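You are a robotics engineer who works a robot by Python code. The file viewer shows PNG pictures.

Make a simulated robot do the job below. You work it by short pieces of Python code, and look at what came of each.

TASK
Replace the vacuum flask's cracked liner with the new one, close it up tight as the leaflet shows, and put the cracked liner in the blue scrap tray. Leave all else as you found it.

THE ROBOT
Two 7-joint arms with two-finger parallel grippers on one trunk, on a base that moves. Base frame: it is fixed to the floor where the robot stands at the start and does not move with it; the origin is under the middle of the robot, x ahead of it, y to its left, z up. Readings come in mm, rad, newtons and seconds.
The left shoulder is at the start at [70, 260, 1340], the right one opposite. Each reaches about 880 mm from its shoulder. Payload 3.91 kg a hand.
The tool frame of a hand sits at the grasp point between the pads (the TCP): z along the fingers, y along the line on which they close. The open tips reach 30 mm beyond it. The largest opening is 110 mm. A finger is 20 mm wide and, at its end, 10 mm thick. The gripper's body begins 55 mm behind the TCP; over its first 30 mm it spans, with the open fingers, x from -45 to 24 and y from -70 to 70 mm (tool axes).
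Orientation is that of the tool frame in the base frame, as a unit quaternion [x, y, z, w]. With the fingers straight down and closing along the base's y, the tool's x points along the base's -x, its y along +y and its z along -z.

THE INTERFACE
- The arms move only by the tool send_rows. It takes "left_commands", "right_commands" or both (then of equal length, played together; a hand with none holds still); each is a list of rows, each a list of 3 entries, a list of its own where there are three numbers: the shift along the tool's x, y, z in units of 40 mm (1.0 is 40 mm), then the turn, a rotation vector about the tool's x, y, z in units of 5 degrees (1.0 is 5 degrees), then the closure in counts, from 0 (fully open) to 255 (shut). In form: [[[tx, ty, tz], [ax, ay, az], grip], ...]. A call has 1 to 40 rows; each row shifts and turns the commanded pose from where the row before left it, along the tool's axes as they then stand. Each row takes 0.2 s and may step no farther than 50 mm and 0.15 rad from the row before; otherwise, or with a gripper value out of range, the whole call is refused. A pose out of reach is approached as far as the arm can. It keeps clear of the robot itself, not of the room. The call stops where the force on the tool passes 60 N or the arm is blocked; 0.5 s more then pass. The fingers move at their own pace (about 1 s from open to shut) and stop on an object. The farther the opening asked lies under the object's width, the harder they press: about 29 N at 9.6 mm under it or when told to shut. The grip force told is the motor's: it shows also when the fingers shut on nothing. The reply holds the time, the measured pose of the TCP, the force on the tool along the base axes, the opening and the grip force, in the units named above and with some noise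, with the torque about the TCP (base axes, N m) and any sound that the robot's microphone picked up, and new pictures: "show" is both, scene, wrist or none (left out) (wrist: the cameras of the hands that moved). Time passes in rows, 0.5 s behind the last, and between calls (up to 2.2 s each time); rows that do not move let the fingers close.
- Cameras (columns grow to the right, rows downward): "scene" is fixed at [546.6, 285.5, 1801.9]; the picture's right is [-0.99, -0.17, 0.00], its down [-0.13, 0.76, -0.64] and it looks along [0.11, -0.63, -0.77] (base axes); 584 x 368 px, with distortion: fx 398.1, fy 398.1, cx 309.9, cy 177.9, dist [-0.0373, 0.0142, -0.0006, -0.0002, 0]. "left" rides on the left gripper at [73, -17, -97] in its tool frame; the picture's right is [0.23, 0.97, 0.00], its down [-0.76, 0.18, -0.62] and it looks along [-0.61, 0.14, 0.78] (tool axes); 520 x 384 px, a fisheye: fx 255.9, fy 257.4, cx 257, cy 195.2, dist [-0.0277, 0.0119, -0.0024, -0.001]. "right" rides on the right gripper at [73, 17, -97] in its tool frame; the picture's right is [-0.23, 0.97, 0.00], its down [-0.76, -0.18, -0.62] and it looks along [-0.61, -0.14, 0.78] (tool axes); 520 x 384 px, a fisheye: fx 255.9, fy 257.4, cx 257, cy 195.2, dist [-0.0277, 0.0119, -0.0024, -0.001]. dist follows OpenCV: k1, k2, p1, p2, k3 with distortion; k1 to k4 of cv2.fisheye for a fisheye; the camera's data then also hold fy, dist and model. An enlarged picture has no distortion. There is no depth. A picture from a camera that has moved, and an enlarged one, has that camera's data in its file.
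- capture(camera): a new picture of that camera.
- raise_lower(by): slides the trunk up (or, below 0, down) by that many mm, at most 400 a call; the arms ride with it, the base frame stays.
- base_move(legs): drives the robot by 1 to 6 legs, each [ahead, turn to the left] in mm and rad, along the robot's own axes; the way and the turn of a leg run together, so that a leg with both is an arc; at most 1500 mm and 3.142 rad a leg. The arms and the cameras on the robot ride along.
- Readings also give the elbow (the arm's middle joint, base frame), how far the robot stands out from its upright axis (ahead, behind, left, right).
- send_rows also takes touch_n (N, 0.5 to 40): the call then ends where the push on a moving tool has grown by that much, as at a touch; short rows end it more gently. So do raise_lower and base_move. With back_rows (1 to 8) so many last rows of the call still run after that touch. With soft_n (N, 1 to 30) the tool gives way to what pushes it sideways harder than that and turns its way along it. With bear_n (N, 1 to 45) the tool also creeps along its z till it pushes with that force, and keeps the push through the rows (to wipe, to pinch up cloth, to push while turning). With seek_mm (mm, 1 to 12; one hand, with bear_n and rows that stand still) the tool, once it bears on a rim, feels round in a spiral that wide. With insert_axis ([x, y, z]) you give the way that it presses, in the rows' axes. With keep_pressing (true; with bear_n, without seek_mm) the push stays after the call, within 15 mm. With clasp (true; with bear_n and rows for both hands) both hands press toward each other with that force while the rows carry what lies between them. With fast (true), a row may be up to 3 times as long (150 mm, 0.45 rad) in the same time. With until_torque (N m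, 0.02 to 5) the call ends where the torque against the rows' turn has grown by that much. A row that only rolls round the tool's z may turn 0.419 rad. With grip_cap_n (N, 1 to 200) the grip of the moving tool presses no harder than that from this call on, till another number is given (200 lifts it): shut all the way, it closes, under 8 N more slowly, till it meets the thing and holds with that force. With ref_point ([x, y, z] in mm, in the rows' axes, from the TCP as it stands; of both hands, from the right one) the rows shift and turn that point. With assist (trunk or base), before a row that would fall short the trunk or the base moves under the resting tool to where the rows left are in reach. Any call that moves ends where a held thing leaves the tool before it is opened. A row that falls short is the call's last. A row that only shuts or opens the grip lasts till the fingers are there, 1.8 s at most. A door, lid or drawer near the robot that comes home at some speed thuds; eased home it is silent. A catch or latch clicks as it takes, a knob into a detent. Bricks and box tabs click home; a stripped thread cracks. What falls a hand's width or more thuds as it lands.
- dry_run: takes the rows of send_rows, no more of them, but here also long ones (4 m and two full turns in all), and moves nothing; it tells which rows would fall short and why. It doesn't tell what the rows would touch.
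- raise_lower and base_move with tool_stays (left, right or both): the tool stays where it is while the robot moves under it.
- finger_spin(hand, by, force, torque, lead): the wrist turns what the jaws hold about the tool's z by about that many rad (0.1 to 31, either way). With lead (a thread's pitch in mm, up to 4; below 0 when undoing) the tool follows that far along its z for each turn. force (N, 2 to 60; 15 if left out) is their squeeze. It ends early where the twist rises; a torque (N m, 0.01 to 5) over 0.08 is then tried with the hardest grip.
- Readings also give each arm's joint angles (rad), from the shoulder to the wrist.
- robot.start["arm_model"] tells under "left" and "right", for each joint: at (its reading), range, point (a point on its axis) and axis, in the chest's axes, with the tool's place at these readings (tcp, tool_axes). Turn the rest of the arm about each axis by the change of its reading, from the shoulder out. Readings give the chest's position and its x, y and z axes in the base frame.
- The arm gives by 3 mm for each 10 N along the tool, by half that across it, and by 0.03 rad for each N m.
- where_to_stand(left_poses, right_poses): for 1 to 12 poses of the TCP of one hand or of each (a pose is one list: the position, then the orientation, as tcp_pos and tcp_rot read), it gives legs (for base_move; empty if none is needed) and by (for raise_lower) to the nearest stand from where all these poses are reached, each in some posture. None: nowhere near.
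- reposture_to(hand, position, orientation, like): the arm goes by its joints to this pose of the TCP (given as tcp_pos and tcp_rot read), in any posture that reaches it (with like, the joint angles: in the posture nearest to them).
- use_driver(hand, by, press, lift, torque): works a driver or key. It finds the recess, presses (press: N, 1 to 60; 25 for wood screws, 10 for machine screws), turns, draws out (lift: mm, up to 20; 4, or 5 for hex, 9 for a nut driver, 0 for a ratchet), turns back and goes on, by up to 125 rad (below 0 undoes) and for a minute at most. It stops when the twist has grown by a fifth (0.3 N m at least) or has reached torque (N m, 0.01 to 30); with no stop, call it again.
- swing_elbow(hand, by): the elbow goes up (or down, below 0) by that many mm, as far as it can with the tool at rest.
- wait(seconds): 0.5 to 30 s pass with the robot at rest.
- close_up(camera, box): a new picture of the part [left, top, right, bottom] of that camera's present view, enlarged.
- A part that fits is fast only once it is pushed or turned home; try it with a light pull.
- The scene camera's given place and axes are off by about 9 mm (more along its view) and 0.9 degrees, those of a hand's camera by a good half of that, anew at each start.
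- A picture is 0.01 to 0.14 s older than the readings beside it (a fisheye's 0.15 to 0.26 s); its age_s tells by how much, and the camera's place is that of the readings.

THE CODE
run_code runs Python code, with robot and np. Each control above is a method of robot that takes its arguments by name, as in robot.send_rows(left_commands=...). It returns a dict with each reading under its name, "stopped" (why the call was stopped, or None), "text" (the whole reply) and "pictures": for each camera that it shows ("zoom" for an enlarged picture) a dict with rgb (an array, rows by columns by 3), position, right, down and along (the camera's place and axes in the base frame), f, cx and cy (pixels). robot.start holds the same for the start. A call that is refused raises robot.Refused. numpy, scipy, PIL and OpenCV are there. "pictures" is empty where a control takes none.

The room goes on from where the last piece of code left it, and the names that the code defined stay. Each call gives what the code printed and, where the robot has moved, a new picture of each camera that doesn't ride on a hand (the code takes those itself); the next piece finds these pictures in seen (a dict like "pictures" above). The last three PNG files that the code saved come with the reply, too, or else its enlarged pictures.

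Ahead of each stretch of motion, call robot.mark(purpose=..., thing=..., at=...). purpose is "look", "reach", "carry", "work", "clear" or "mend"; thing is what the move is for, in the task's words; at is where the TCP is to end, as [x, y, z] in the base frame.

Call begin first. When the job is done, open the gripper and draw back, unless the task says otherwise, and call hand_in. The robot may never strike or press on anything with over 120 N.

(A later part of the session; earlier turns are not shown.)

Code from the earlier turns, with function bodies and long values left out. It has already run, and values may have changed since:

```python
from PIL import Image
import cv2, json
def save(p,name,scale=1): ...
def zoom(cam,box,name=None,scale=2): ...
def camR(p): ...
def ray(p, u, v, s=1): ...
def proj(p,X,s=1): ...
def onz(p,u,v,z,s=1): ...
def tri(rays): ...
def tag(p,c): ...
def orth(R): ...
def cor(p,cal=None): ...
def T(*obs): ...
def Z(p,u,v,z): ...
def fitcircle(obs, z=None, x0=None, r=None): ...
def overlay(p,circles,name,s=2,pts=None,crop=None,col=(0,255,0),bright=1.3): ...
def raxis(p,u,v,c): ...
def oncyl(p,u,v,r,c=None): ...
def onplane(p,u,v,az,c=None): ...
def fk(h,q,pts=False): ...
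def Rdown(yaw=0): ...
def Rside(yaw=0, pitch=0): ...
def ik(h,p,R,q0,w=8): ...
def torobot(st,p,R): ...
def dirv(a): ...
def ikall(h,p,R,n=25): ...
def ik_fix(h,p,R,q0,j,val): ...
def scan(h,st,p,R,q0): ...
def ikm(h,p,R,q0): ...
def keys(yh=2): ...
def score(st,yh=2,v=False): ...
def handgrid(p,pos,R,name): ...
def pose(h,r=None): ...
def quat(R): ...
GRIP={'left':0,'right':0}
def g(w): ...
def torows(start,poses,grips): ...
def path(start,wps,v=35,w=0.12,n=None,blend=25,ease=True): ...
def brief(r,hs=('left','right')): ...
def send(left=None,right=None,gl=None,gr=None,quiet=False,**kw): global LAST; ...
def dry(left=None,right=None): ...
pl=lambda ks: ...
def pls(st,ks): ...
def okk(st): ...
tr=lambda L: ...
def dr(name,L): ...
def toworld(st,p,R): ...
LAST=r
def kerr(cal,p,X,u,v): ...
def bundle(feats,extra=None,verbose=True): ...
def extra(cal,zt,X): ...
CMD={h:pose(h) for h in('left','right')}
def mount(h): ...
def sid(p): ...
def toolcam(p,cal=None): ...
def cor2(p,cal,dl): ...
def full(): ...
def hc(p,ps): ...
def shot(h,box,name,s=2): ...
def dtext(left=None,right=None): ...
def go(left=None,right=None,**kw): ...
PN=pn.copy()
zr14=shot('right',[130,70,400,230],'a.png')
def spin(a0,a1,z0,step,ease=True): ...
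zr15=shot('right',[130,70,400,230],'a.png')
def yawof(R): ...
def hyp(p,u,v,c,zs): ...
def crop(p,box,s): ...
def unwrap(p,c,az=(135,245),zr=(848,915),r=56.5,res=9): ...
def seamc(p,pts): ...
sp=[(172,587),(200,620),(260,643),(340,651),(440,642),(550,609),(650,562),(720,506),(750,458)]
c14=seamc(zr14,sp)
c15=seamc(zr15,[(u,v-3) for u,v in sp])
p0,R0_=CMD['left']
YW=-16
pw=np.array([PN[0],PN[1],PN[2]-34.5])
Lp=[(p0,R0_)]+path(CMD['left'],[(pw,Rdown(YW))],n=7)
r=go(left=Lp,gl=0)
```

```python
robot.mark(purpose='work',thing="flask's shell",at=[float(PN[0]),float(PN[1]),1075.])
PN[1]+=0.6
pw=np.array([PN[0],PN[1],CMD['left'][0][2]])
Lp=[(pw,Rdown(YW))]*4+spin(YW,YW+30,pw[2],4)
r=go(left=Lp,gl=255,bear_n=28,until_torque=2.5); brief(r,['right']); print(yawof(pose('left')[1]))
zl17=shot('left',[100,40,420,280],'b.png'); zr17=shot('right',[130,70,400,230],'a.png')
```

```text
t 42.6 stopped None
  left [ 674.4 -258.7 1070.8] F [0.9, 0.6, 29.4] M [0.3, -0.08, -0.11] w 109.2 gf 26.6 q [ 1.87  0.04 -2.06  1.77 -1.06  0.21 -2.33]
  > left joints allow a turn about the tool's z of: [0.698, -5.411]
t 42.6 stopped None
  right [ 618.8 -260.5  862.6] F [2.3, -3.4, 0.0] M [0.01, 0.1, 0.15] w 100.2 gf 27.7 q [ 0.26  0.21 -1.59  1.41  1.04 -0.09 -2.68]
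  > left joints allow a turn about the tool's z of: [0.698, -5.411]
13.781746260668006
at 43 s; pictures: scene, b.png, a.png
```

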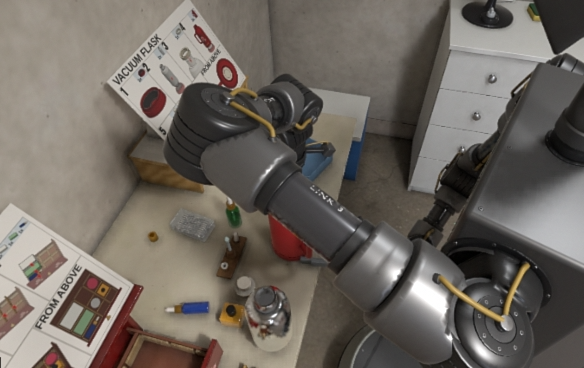

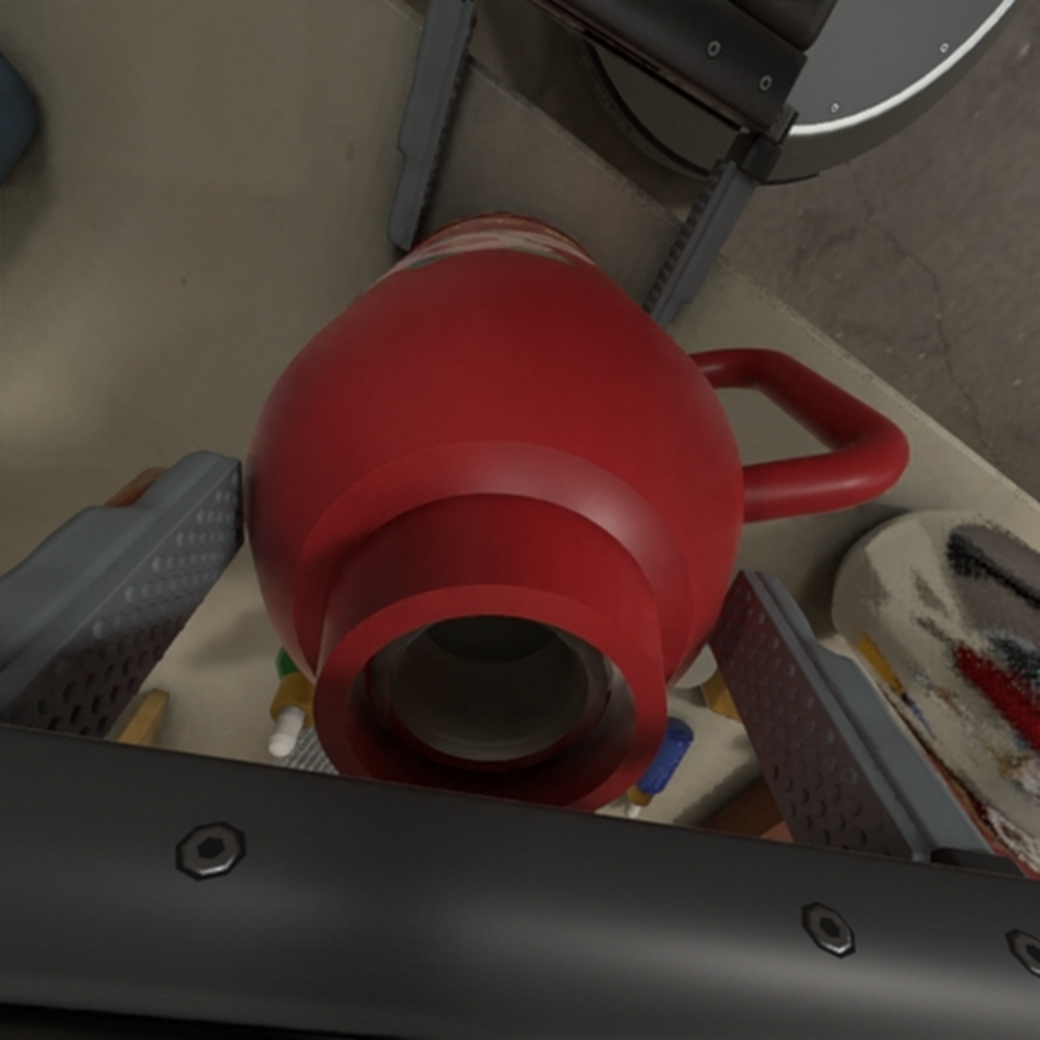

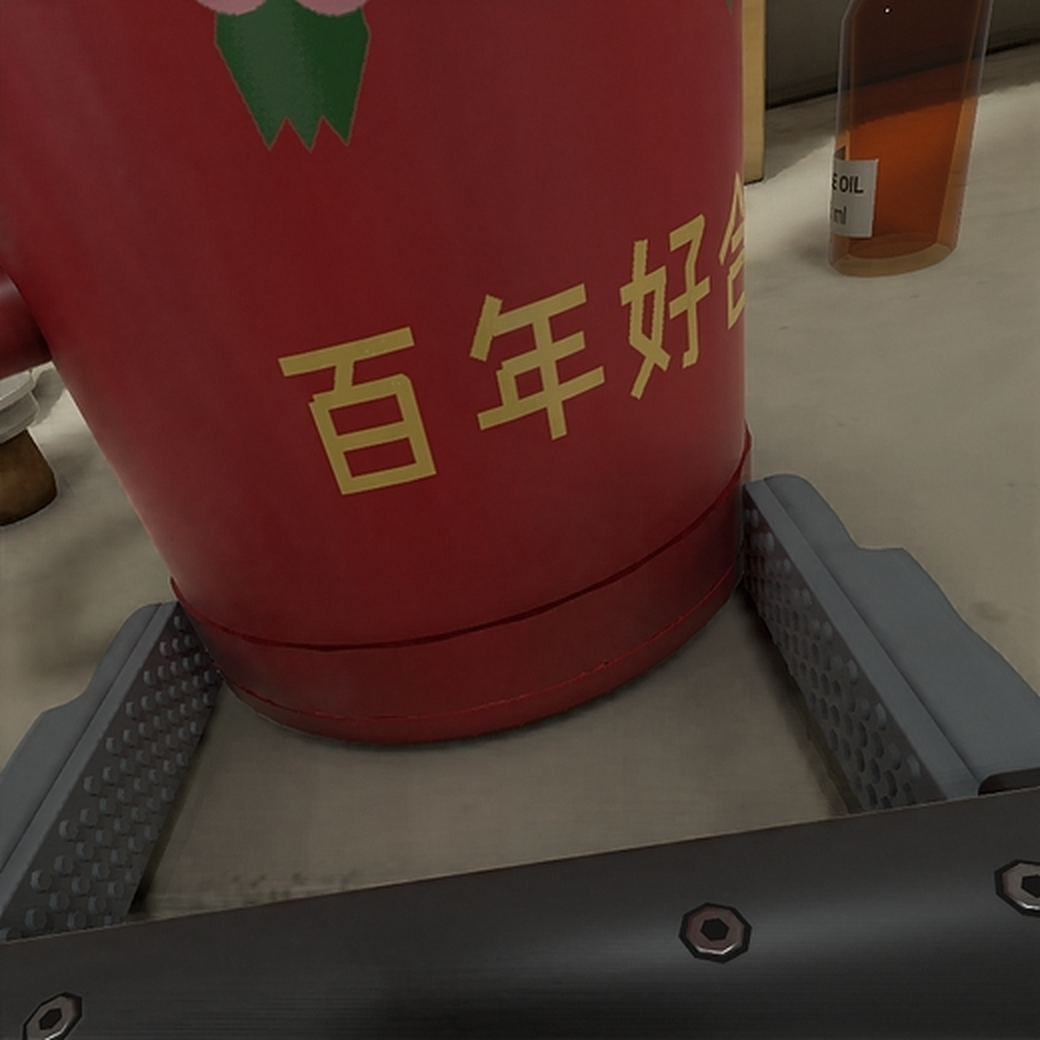

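```python
def roll(deg,grip,step=15,h='left',**kw):
    global LAST
    n=int(np.ceil(abs(deg)/step))+1; wt=np.ones(n); wt[0]=wt[-1]=0.5; d=deg*wt/wt.sum()
    r=robot.send_rows(**{h+'_commands':[[[0,0,0],[0,0,-x/5],grip] for x in d]},**kw); LAST=r; GRIP[h]=grip
    CMD[h]=pose(h); brief(r); print('yaw',yawof(pose(h)[1])); return r
r=roll(285,255,bear_n=14,until_torque=1.0)
zl18=shot('left',[100,40,420,280],'b.png'); zr18=shot('right',[130,70,400,230],'a.png')
```

```text
t 47.1 stopped None
  left [ 676.  -256.3 1074.1] F [2.3, 4.3, 13.1] M [0.15, -0.19, -0.11] w 109.5 gf 27.7 q [ 1.62  0.12 -1.66  1.72 -1.49  0.04  2.53]
  right [ 618.6 -260.   862.9] F [-2.3, -3.5, 0.1] M [0.05, 0.03, -0.03] w 100.2 gf 27.3 q [ 0.26  0.21 -1.59  1.41  1.05 -0.09 -2.69]
  > left joints allow a turn about the tool's z of: [5.76, -0.349]
yaw -61.495482793128915
at 47 s; pictures: scene, b.png, a.png
```

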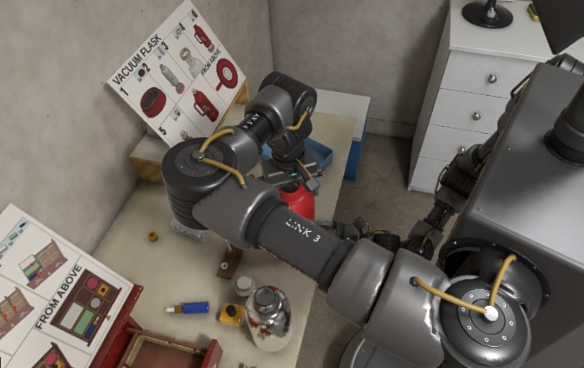

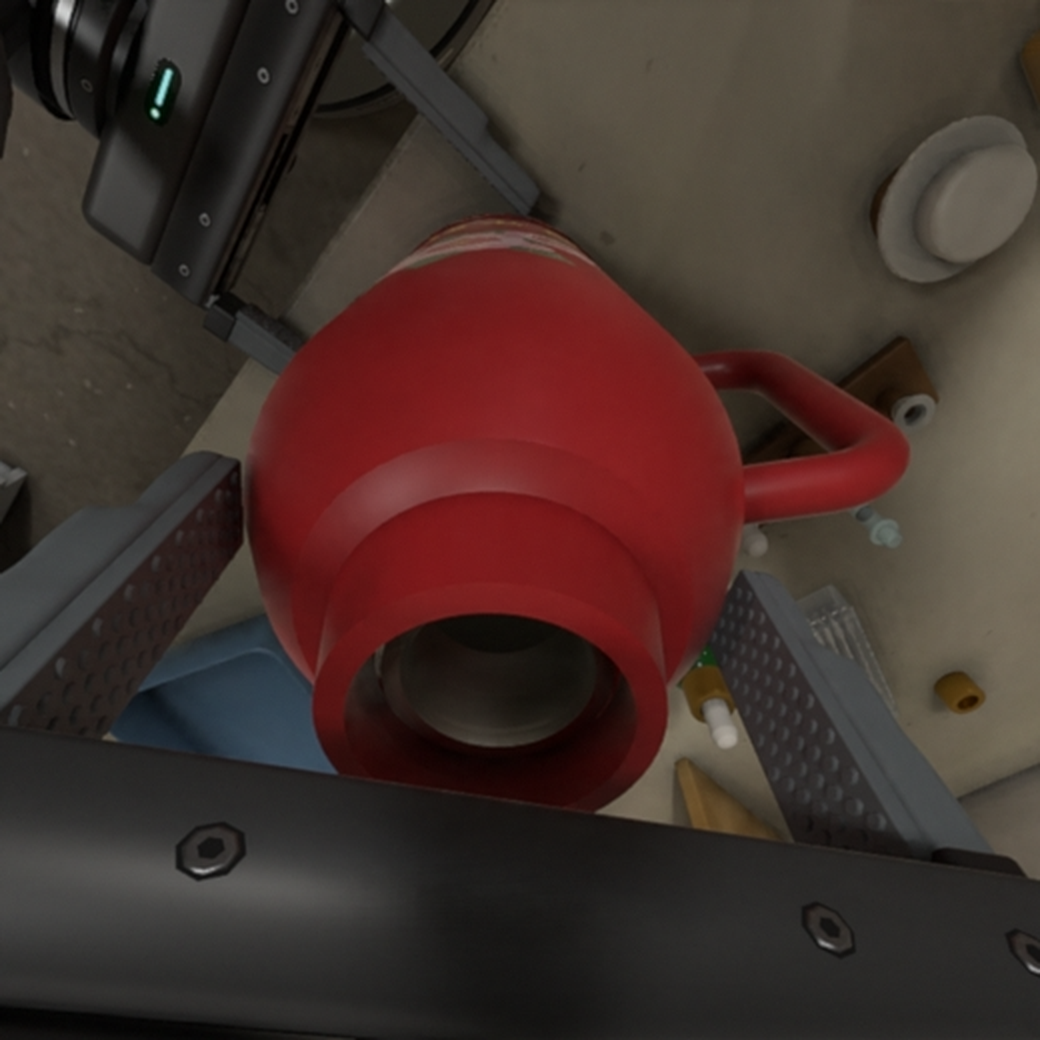

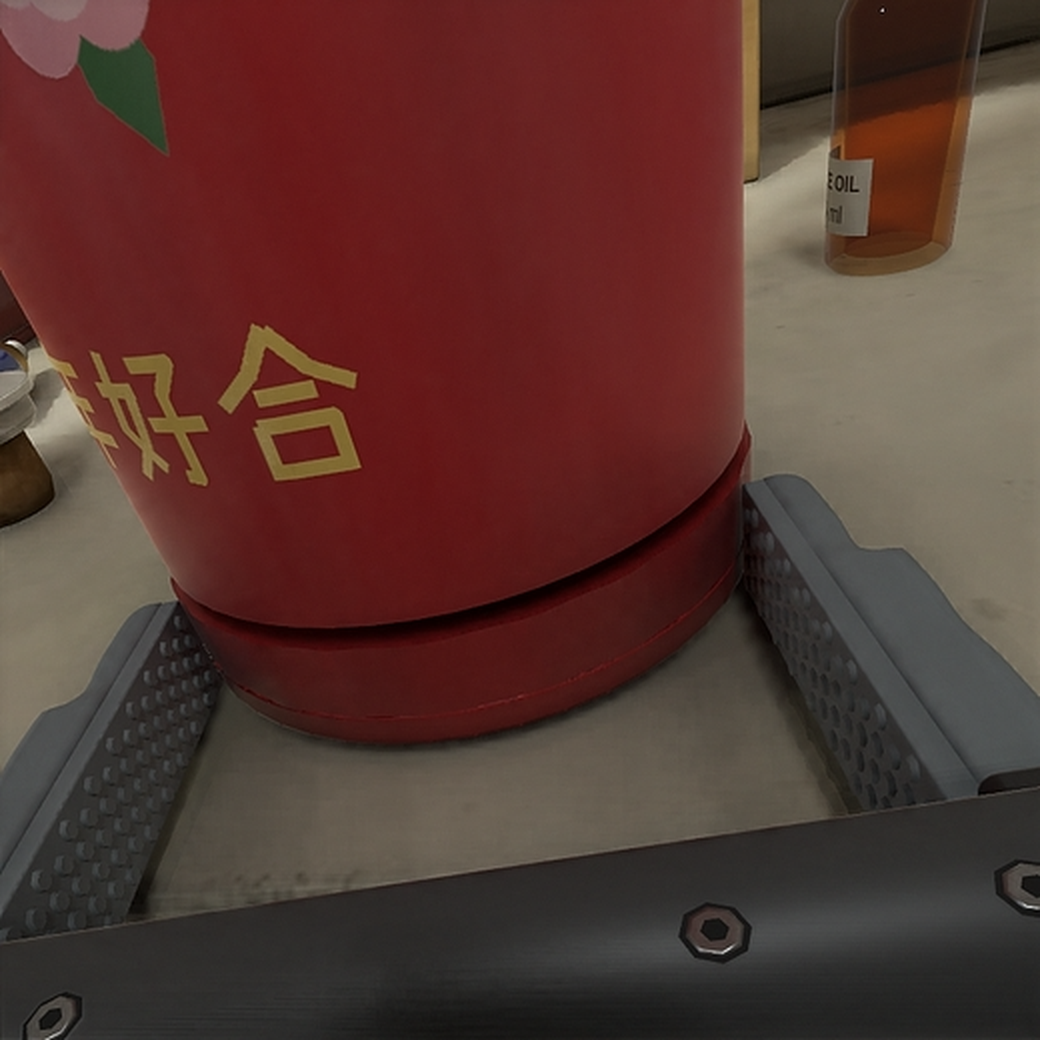

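```python
def gap(p,c=None,az=(165,215)):
    # heights (on r=56) of the shell's lower edge from brightness drop, and of the lettering
    c=np.array([675.0,-258.5]) if c is None else c
    return unwrap(p,c)
Image.fromarray(np.vstack([gap(zr17),gap(zr18)])).save('a.png')
cc=[675.0,-258.5]
print(oncyl(zr17,340,644,56,cc),oncyl(zr18,340,628,56,cc),oncyl(zr17,550,604,56,cc),oncyl(zr18,550,587,56,cc),oncyl(zr18,340,649,56.6,cc))
print(pose('left'))
```

```text
[ 620.53 -245.5   873.99] [ 620.42 -245.98  877.04] [ 622.02 -276.65  873.6 ] [ 622.02 -276.64  876.52] [ 620.07 -244.85  873.66]
(array([ 676. , -256.3, 1074.1]), array([[-0.48,  0.88,  0.01],
       [ 0.88,  0.48,  0.01],
       [ 0.  ,  0.01, -1.  ]]))
at 47 s; pictures: a.png
```

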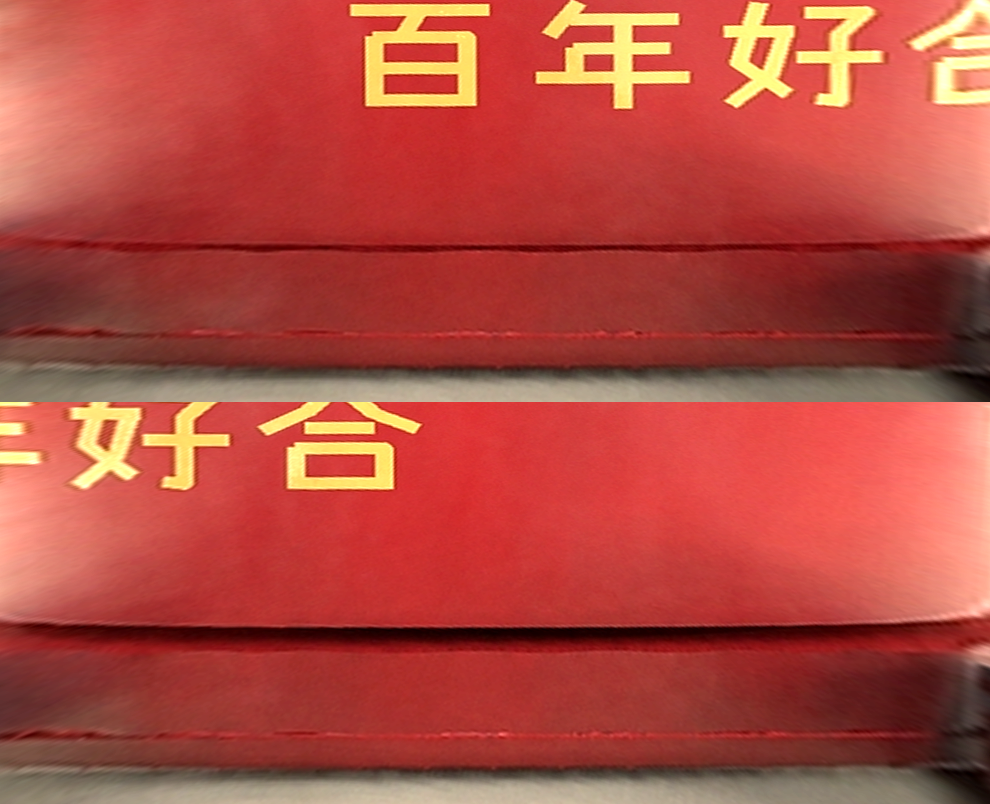

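```python
robot.mark(purpose='work',thing="flask's shell",at=[float(PN[0]),float(PN[1]),1108.])
rows=[[[0,0,-6/40],[0,0,0],0],[[0,0,-14/40],[0,0,8/5],0],[[0,0,-14/40],[0,0,8/5],0]]
rem=315-16; n=13
rows+=[[[0,0,0],[0,0,rem/n/5],g(76)] for i in range(n)]
print(robot.dry_run(left_commands=rows)['text'])
r=robot.send_rows(left_commands=rows); LAST=r; GRIP['left']=g(76); brief(r); CMD['left']=pose('left'); print(yawof(pose('left')[1]))
zl19=shot('left',[150,60,370,250],'b.png')
```

```text
every row is in reach
t 50.8 stopped None
  left [ 675.  -258.6 1101. ] F [-0.1, 0.1, 0.2] M [0.01, 0.02, -0.05] w 76.2 gf 0.1 q [ 2.1  -0.04 -2.3   1.83 -0.73  0.35 -2.75]
  right [ 619.5 -260.6  862.7] F [0.0, -1.3, 0.8] M [-0.06, 0.03, 0.0] w 100.3 gf 27.5 q [ 0.26  0.21 -1.59  1.41  1.05 -0.09 -2.69]
  > left joints allow a turn about the tool's z of: [0.349, -5.934]
-16.43858957684287
at 51 s; pictures: scene, b.png
```

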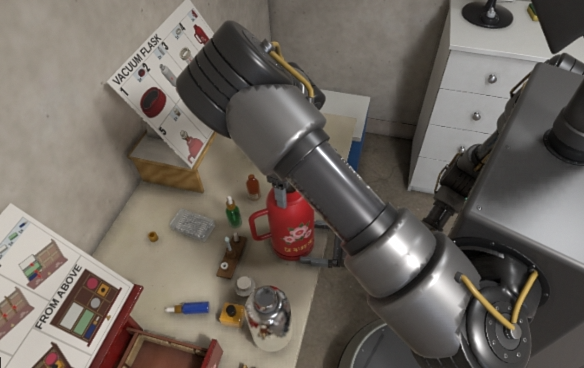

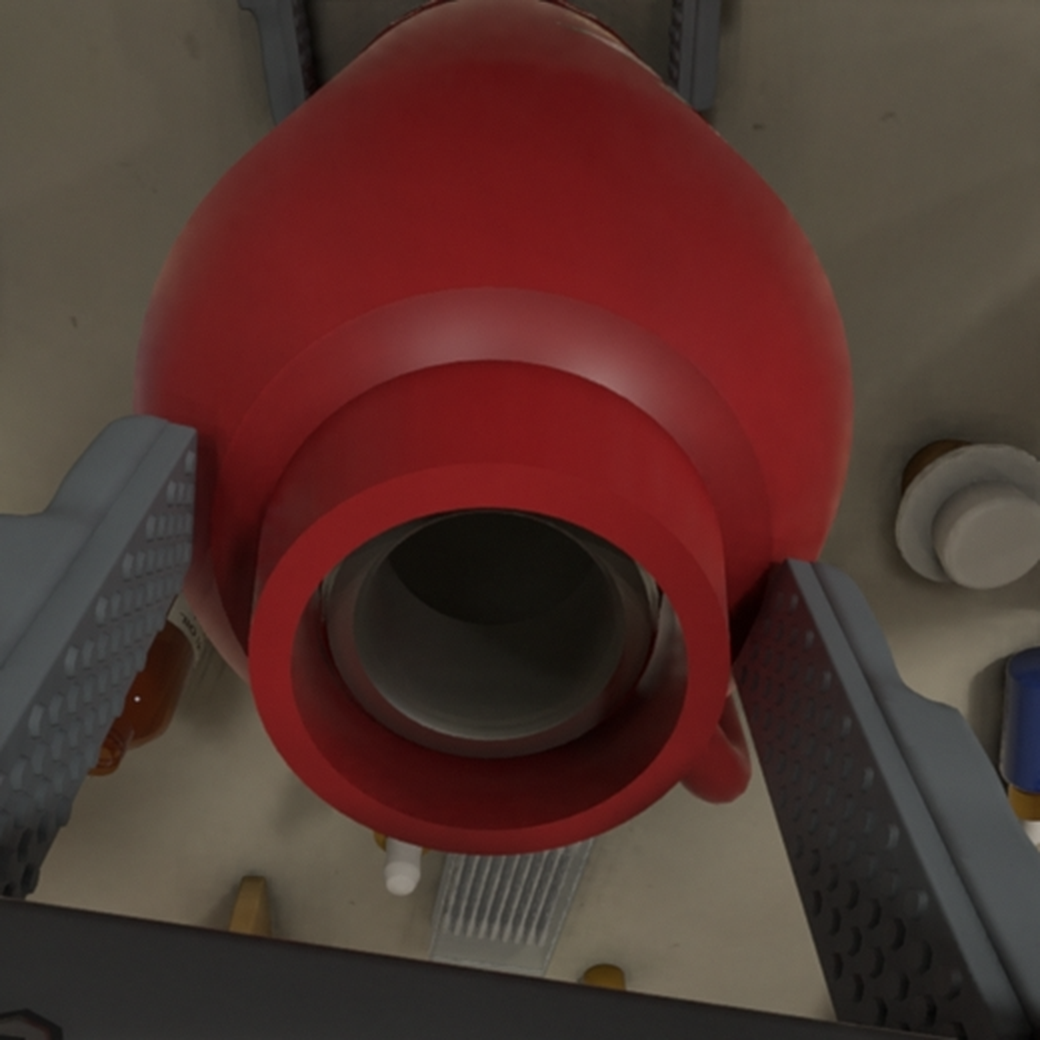

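```python
nt=[(zl19,*q) for q in [(249,650),(275,565),(360,497),(490,464),(610,497),(700,575),(730,670),(700,760),(610,830),(490,856),(380,835),(285,755)]]
for zz in(1095,1097,1099): print(zz,fitcircle(nt,z=zz,x0=[674,-258,28])[0])
print(fitcircle([(zl19,*q) for q in [(260,530),(295,445),(380,383),(490,360),(600,387),(685,455),(722,545)]],z=1075.5,x0=[674,-258,28]))
P=Z(zl19,725,775,1022); print(P,np.degrees(np.arctan2(P[1]+258.5,P[0]-675)))
zr19=shot('right',[130,70,400,230],'a.png'); zs19=shot('scene',[240,170,345,275],'c.png')
```

```text
1095 [ 678.2  -258.29   27.24]
1097 [ 676.73 -258.18   26.65]
1099 [ 675.26 -258.06   26.07]
(array([ 677.06, -258.49,   29.96]), array([-0.2,  0.3, -0. ,  0. , -0.1, -0. ,  0.1]))
[ 757.76 -212.35 1022.  ] 29.14546759581558
at 51 s; pictures: a.png, c.png
```

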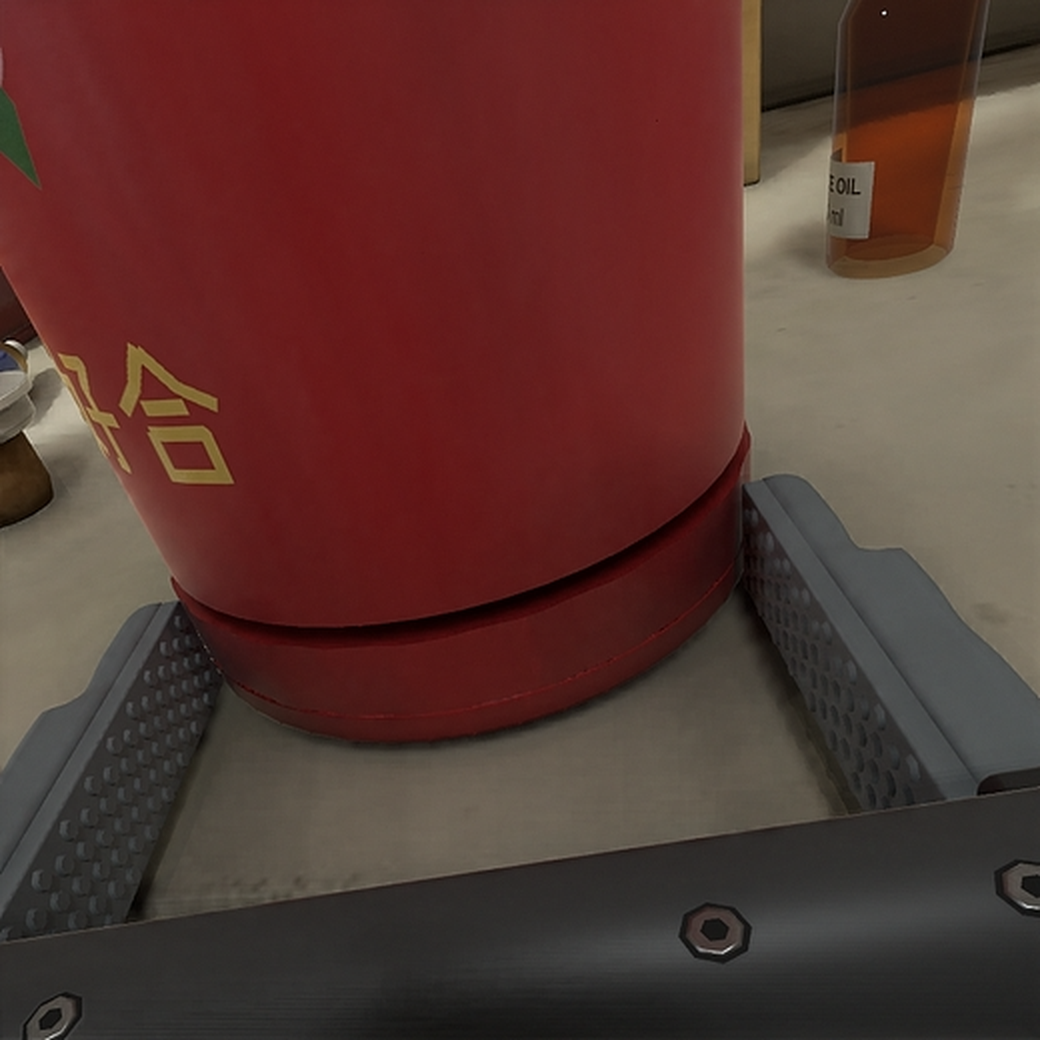

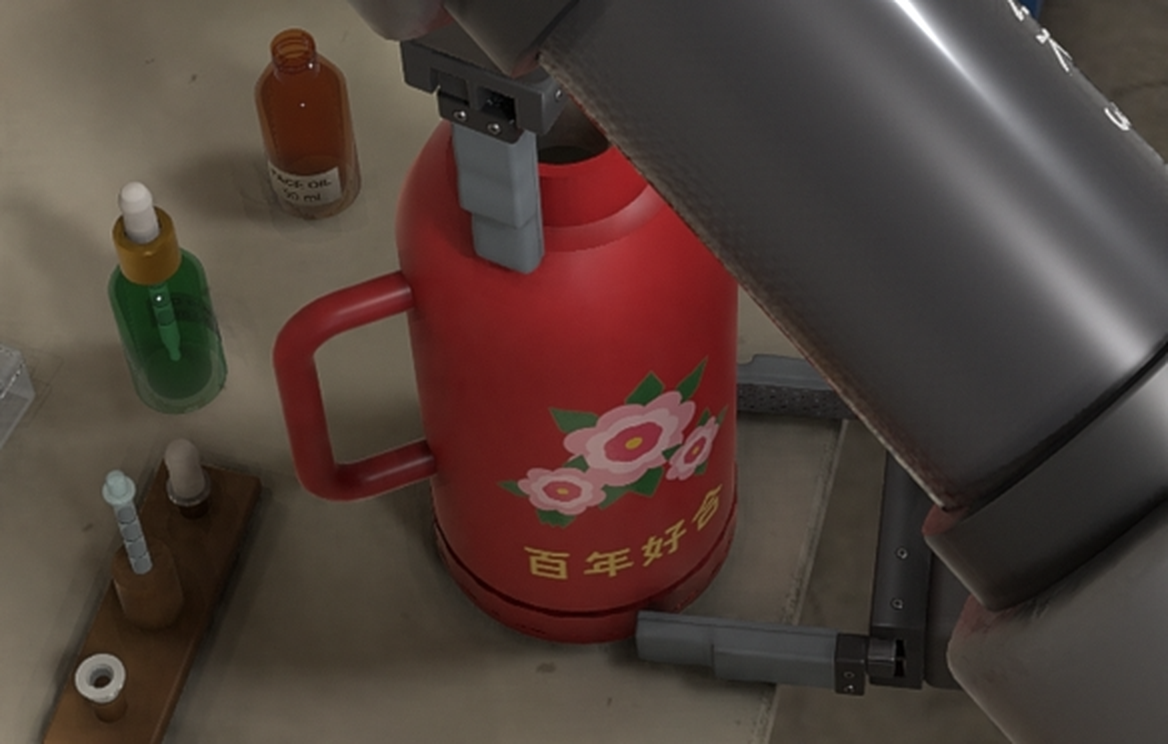

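```python
CMD['left']=(np.array([PN[0],PN[1],1101.0]),Rdown(-16))
pn2=np.array([PN[0],PN[1],1108.3])
robot.mark(purpose='work',thing="flask's shell",at=[float(PN[0]),float(PN[1]),1114.])
r=go(left=[(pn2-[0,0,3],Rdown(-16)),(pn2,Rdown(-16)),(pn2,Rdown(-16))],gl=[g(72),g(70),255])
def screw_rows(deg,dz,grip,step=16):
    n=int(np.ceil(abs(deg)/step))+1; wt=np.ones(n); wt[0]=wt[-1]=0.5; f=wt/wt.sum()
    return [[[0,0,-dz*x/40],[0,0,-deg*x/5],grip] for x in f]
rows=screw_rows(320,320/360*4,255); rows[0][0][2]-=1.0/40
try:
    r=robot.send_rows(left_commands=rows,until_torque=0.6)
except robot.Refused as e:
    print('refused',e)
    rows=[]
    for k in range(4): rows+=[[[0,0,-(0.9+(0.6 if k==0 else 0))/40],[0,0,-8/5],255]]+[[[0,0,0],[0,0,-14.4/5],255]]*5
    r=robot.send_rows(left_commands=rows,until_torque=0.6)
LAST=r; GRIP['left']=255; brief(r); print(yawof(pose('left')[1]))
zr20=shot('right',[130,70,400,230],'a.png'); zl20=shot('left',[150,60,370,250],'b.png')
```

```text
t 52.4 stopped None
  left [ 675.7 -258.3 1110.1] F [-0.3, 0.6, -0.8] M [-0.02, -0.04, 0.02] w 59.1 gf 28.8 q [ 2.12 -0.04 -2.29  1.83 -0.74  0.36 -2.73]
  > left joints allow a turn about the tool's z of: [0.349, -5.934]
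t 57.0 stopped None
  left [ 676.8 -257.7 1113.5] F [0.3, 1.6, -2.8] M [0.11, -0.01, -0.05] w 59.2 gf 27.8 q [ 1.86  0.1  -1.86  1.78 -1.26  0.23  2.7 ]
  right [ 619.3 -260.8  862.9] F [-0.2, -0.9, 1.5] M [0.16, 0.04, -0.03] w 100.3 gf 26.9 q [ 0.26  0.21 -1.59  1.41  1.05 -0.09 -2.69]
  > left joints allow a turn about the tool's z of: [5.934, -0.349]
-55.94973067626857
at 57 s; pictures: scene, a.png, b.png
```

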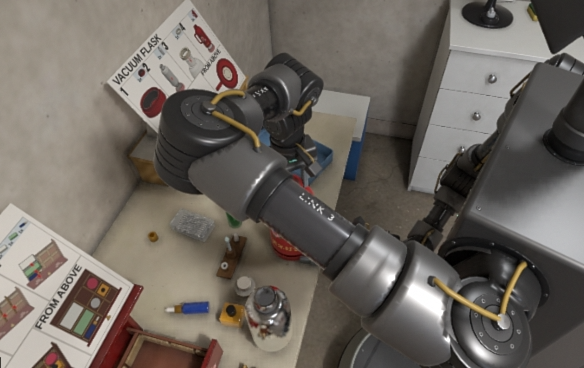

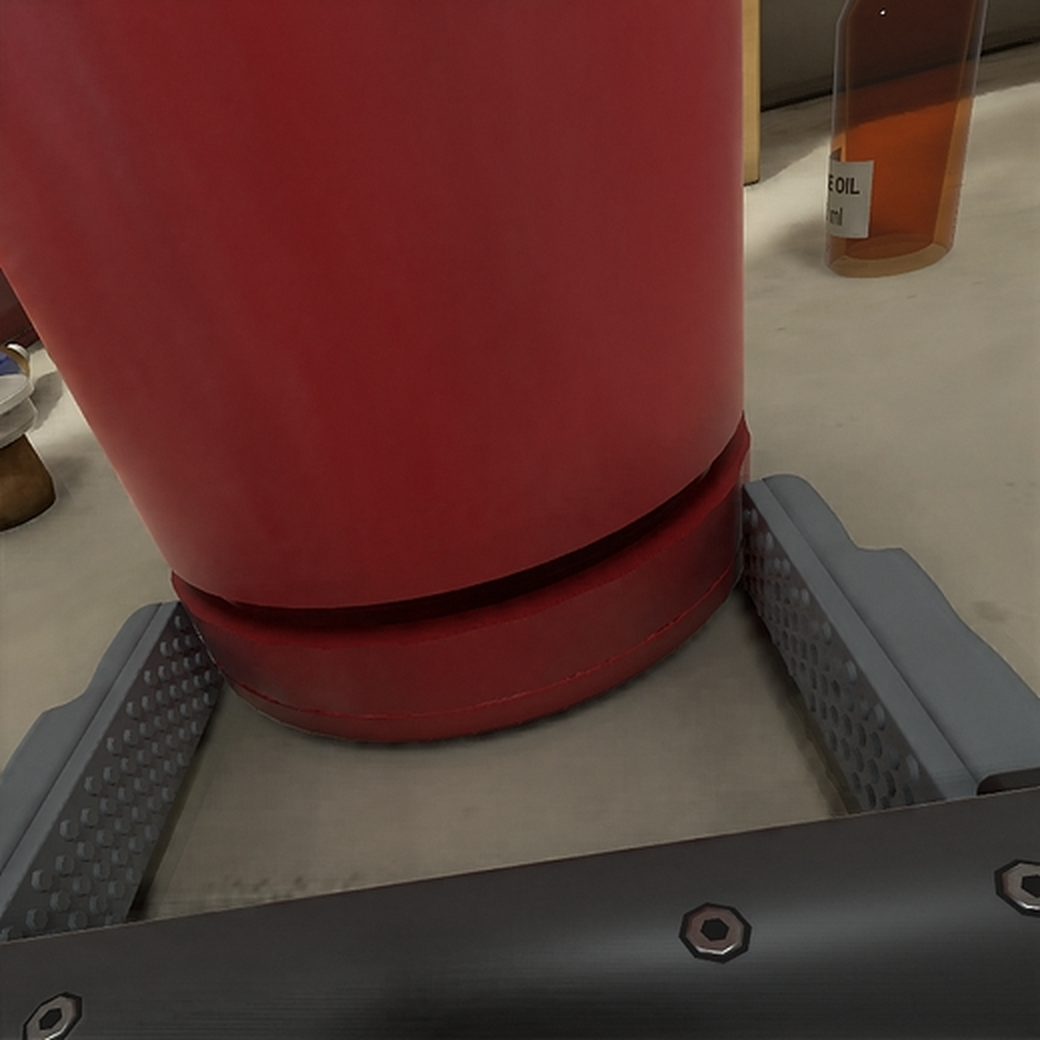

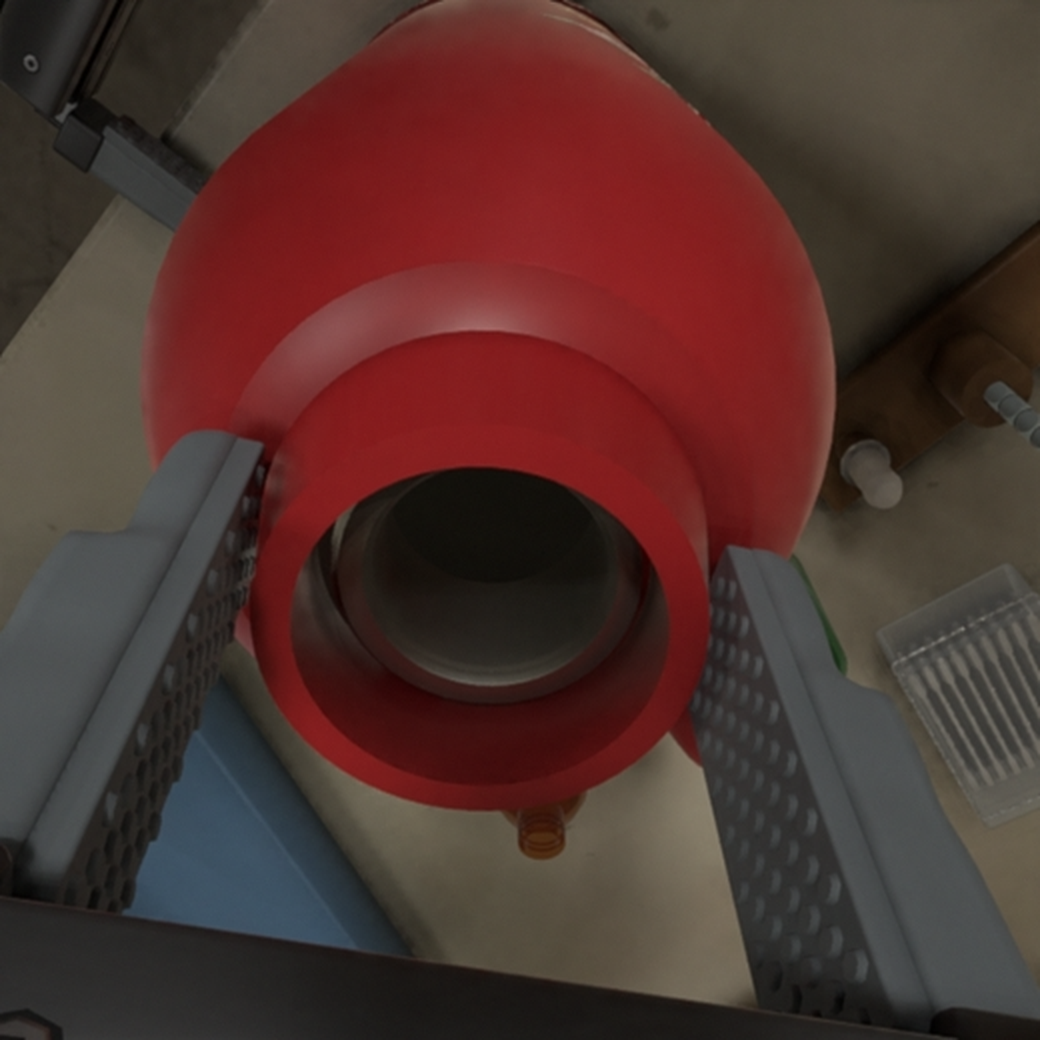

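```python
CMD['left']=(np.array([PN[0],PN[1],1108.3+4.55]),Rdown(304))
p0,R0_=CMD['left']
robot.mark(purpose='carry',thing="flask's shell",at=[float(PN[0]),float(PN[1]),1380.])
r=go(left=[(p0+[0,0,d],R0_) for d in (1,2,3,4.5,6,9,13)],touch_n=3.5); brief(r,['right'])
zr21=shot('right',[130,70,400,230],'a.png')
```

```text
t 58.0 stopped stopped in row 3 (left hand): the force on the tool changed by as much as was asked; the commanded pose now lies on the row's line, as far along as the tool got
  left [ 676.6 -257.4 1113.5] F [1.0, 1.2, 0.6] M [0.06, -0.06, -0.01] w 59.2 gf 27.9 q [ 1.86  0.1  -1.86  1.78 -1.26  0.23  2.7 ]
  > left joints allow a turn about the tool's z of: [5.934, -0.349]
  > stopped in row 3 (left hand): the force on the tool changed by as much as was asked; the commanded pose now lies on the row's line, as far along as the tool got
t 58.0 stopped stopped in row 3 (left hand): the force on the tool changed by as much as was asked; the commanded pose now lies on the row's line, as far along as the tool got
  right [ 619.6 -260.8  862.8] F [-0.4, -1.2, 0.3] M [0.02, -0.01, 0.04] w 100.3 gf 27.3 q [ 0.25  0.21 -1.59  1.4   1.05 -0.09 -2.69]
  > left joints allow a turn about the tool's z of: [5.934, -0.349]
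  > stopped in row 3 (left hand): the force on the tool changed by as much as was asked; the commanded pose now lies on the row's line, as far along as the tool got
at 58 s; pictures: scene, a.png
```

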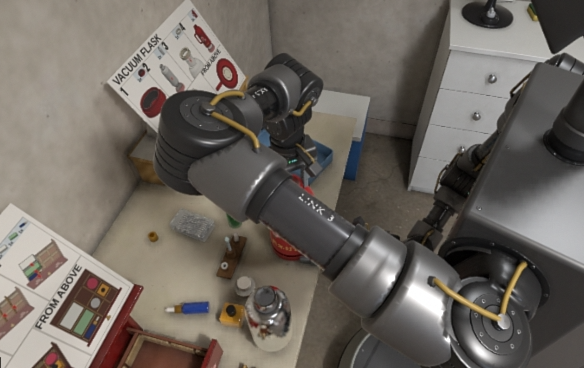

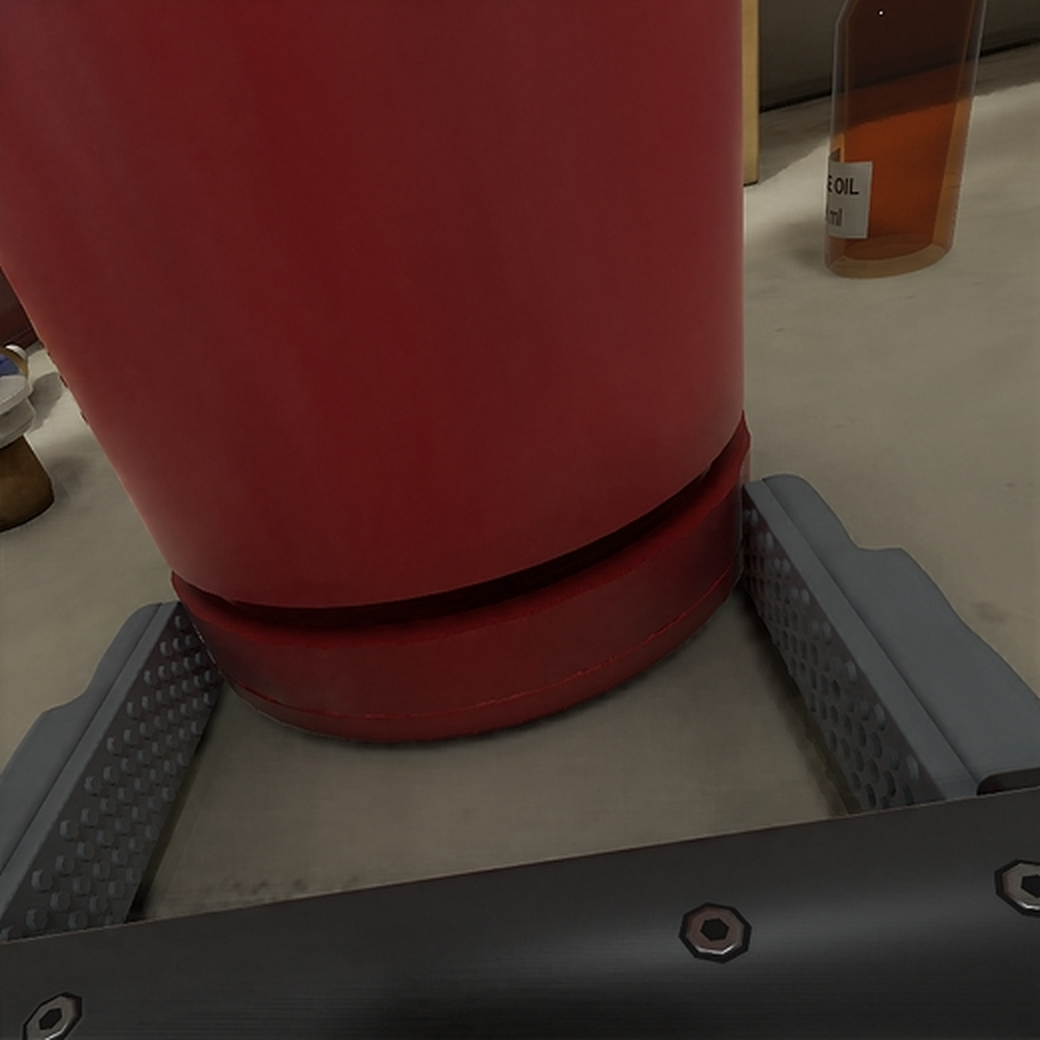

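```python
robot.mark(purpose='work',thing="flask's shell",at=[float(PN[0]),float(PN[1]),1117.])
rows=[[[0,0,0],[0,0,0],g(74)]]+screw_rows(-224,0,g(72),step=23)+[[[0,0,0],[0,0,0],255]]
r=robot.send_rows(left_commands=rows); LAST=r; brief(r,['left']); print(yawof(pose('left')[1]))
rows=screw_rows(125,125/360*4,255); rows[0][0][2]-=2.0/40
r=robot.send_rows(left_commands=rows+[[[0,0,0],[0,0,0],255]]*0,until_torque=0.6); LAST=r; brief(r); print(yawof(pose('left')[1]))
zr22=shot('right',[130,70,400,230],'a.png')
```

```text
t 60.9 stopped stopped in row 10 (right hand): the held thing left the tool; the commanded pose is now the measured one
  left [ 675.2 -258.7 1112.8] F [0.7, 1.1, 0.3] M [-0.06, 0.01, -0.02] w 72.3 gf 0.3 q [ 2.04  0.02 -2.14  1.82 -0.93  0.33  0.04]
  > left joints allow a turn about the tool's z of: [3.142, -2.967]
  > stopped in row 10 (right hand): the held thing left the tool; the commanded pose is now the measured one
146.06358041039692
t 63.2 stopped None
  left [ 675.1 -258.6 1115.4] F [0.4, 0.3, 0.2] M [0.01, -0.02, 0.02] w 0.1 gf 22.1 q [ 1.89  0.09 -1.91  1.79 -1.2   0.25  2.15]
  right [ 620.  -260.8  862.6] F [-0.3, -0.8, -0.3] M [0.0, 0.0, 0.04] w 0.2 gf 21.0 q [ 0.25  0.21 -1.59  1.4   1.05 -0.08 -2.68]
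  > left joints allow a turn about the tool's z of: [5.411, -0.873]
-88.3790648286685
at 63 s; pictures: scene, a.png
```

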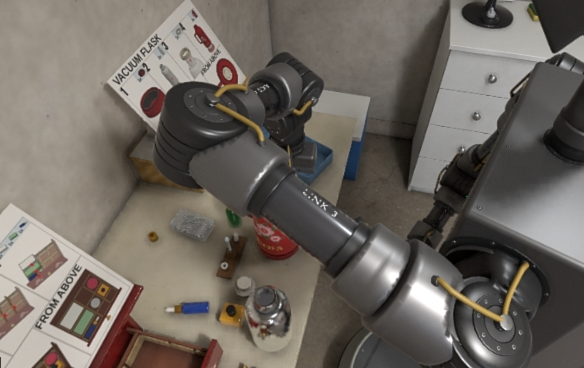

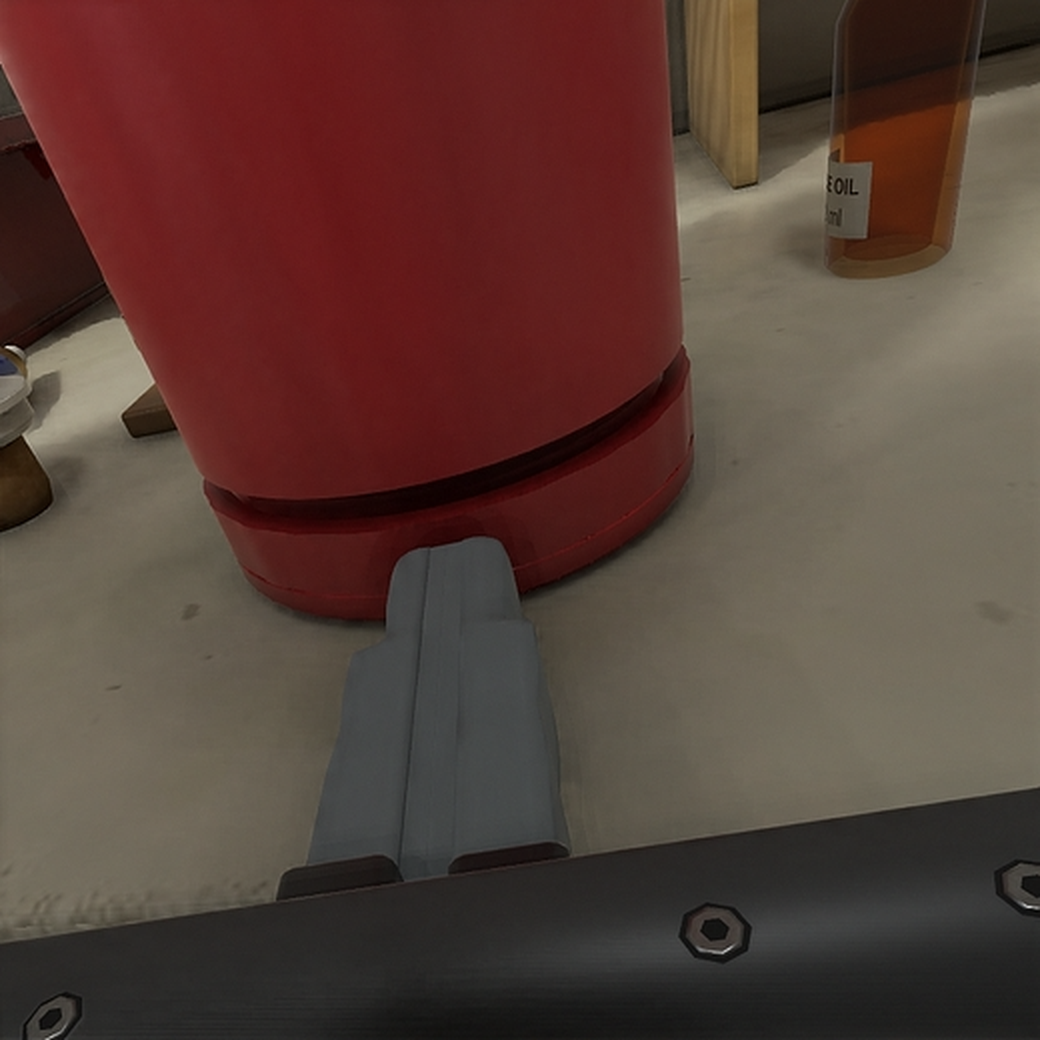

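```python
CMD={h:pose(h) for h in('left','right')}; GRIP['left']=255
L23=hc(tag(robot.capture(camera='left')['pictures']['left'],'left'),pose('left')); save(L23,'b.png',2)
R23=hc(tag(robot.capture(camera='right')['pictures']['right'],'right'),pose('right')); save(R23,'a.png',2)
zs23=shot('scene',[190,170,330,320],'c.png')
print(fitcircle([(zr22,*q) for q in [(205,488),(228,513),(270,527),(340,530),(420,521),(520,497),(600,463),(660,420),(689,380)]],z=873,x0=[700,-257,57]))
print(fitcircle([(zr22,*q) for q in [(205,488),(228,513),(270,527),(340,530),(420,521),(520,497),(600,463),(660,420),(689,380)]],r=56.6,x0=[700,-257,57,873]))
```

```text
(array([ 714.15, -256.32,   57.01]), array([ 0.6, -0.1, -0.3, -0.6, -0.4,  0.7,  0.8, -0.1, -0.5]))
(array([ 712.71, -256.53,   57.  ,  873.52]), array([ 0.5, -0.1, -0.3, -0.6, -0.3,  0.7,  0.8, -0.1, -0.5]))
at 63 s; pictures: b.png, a.png, c.png
```

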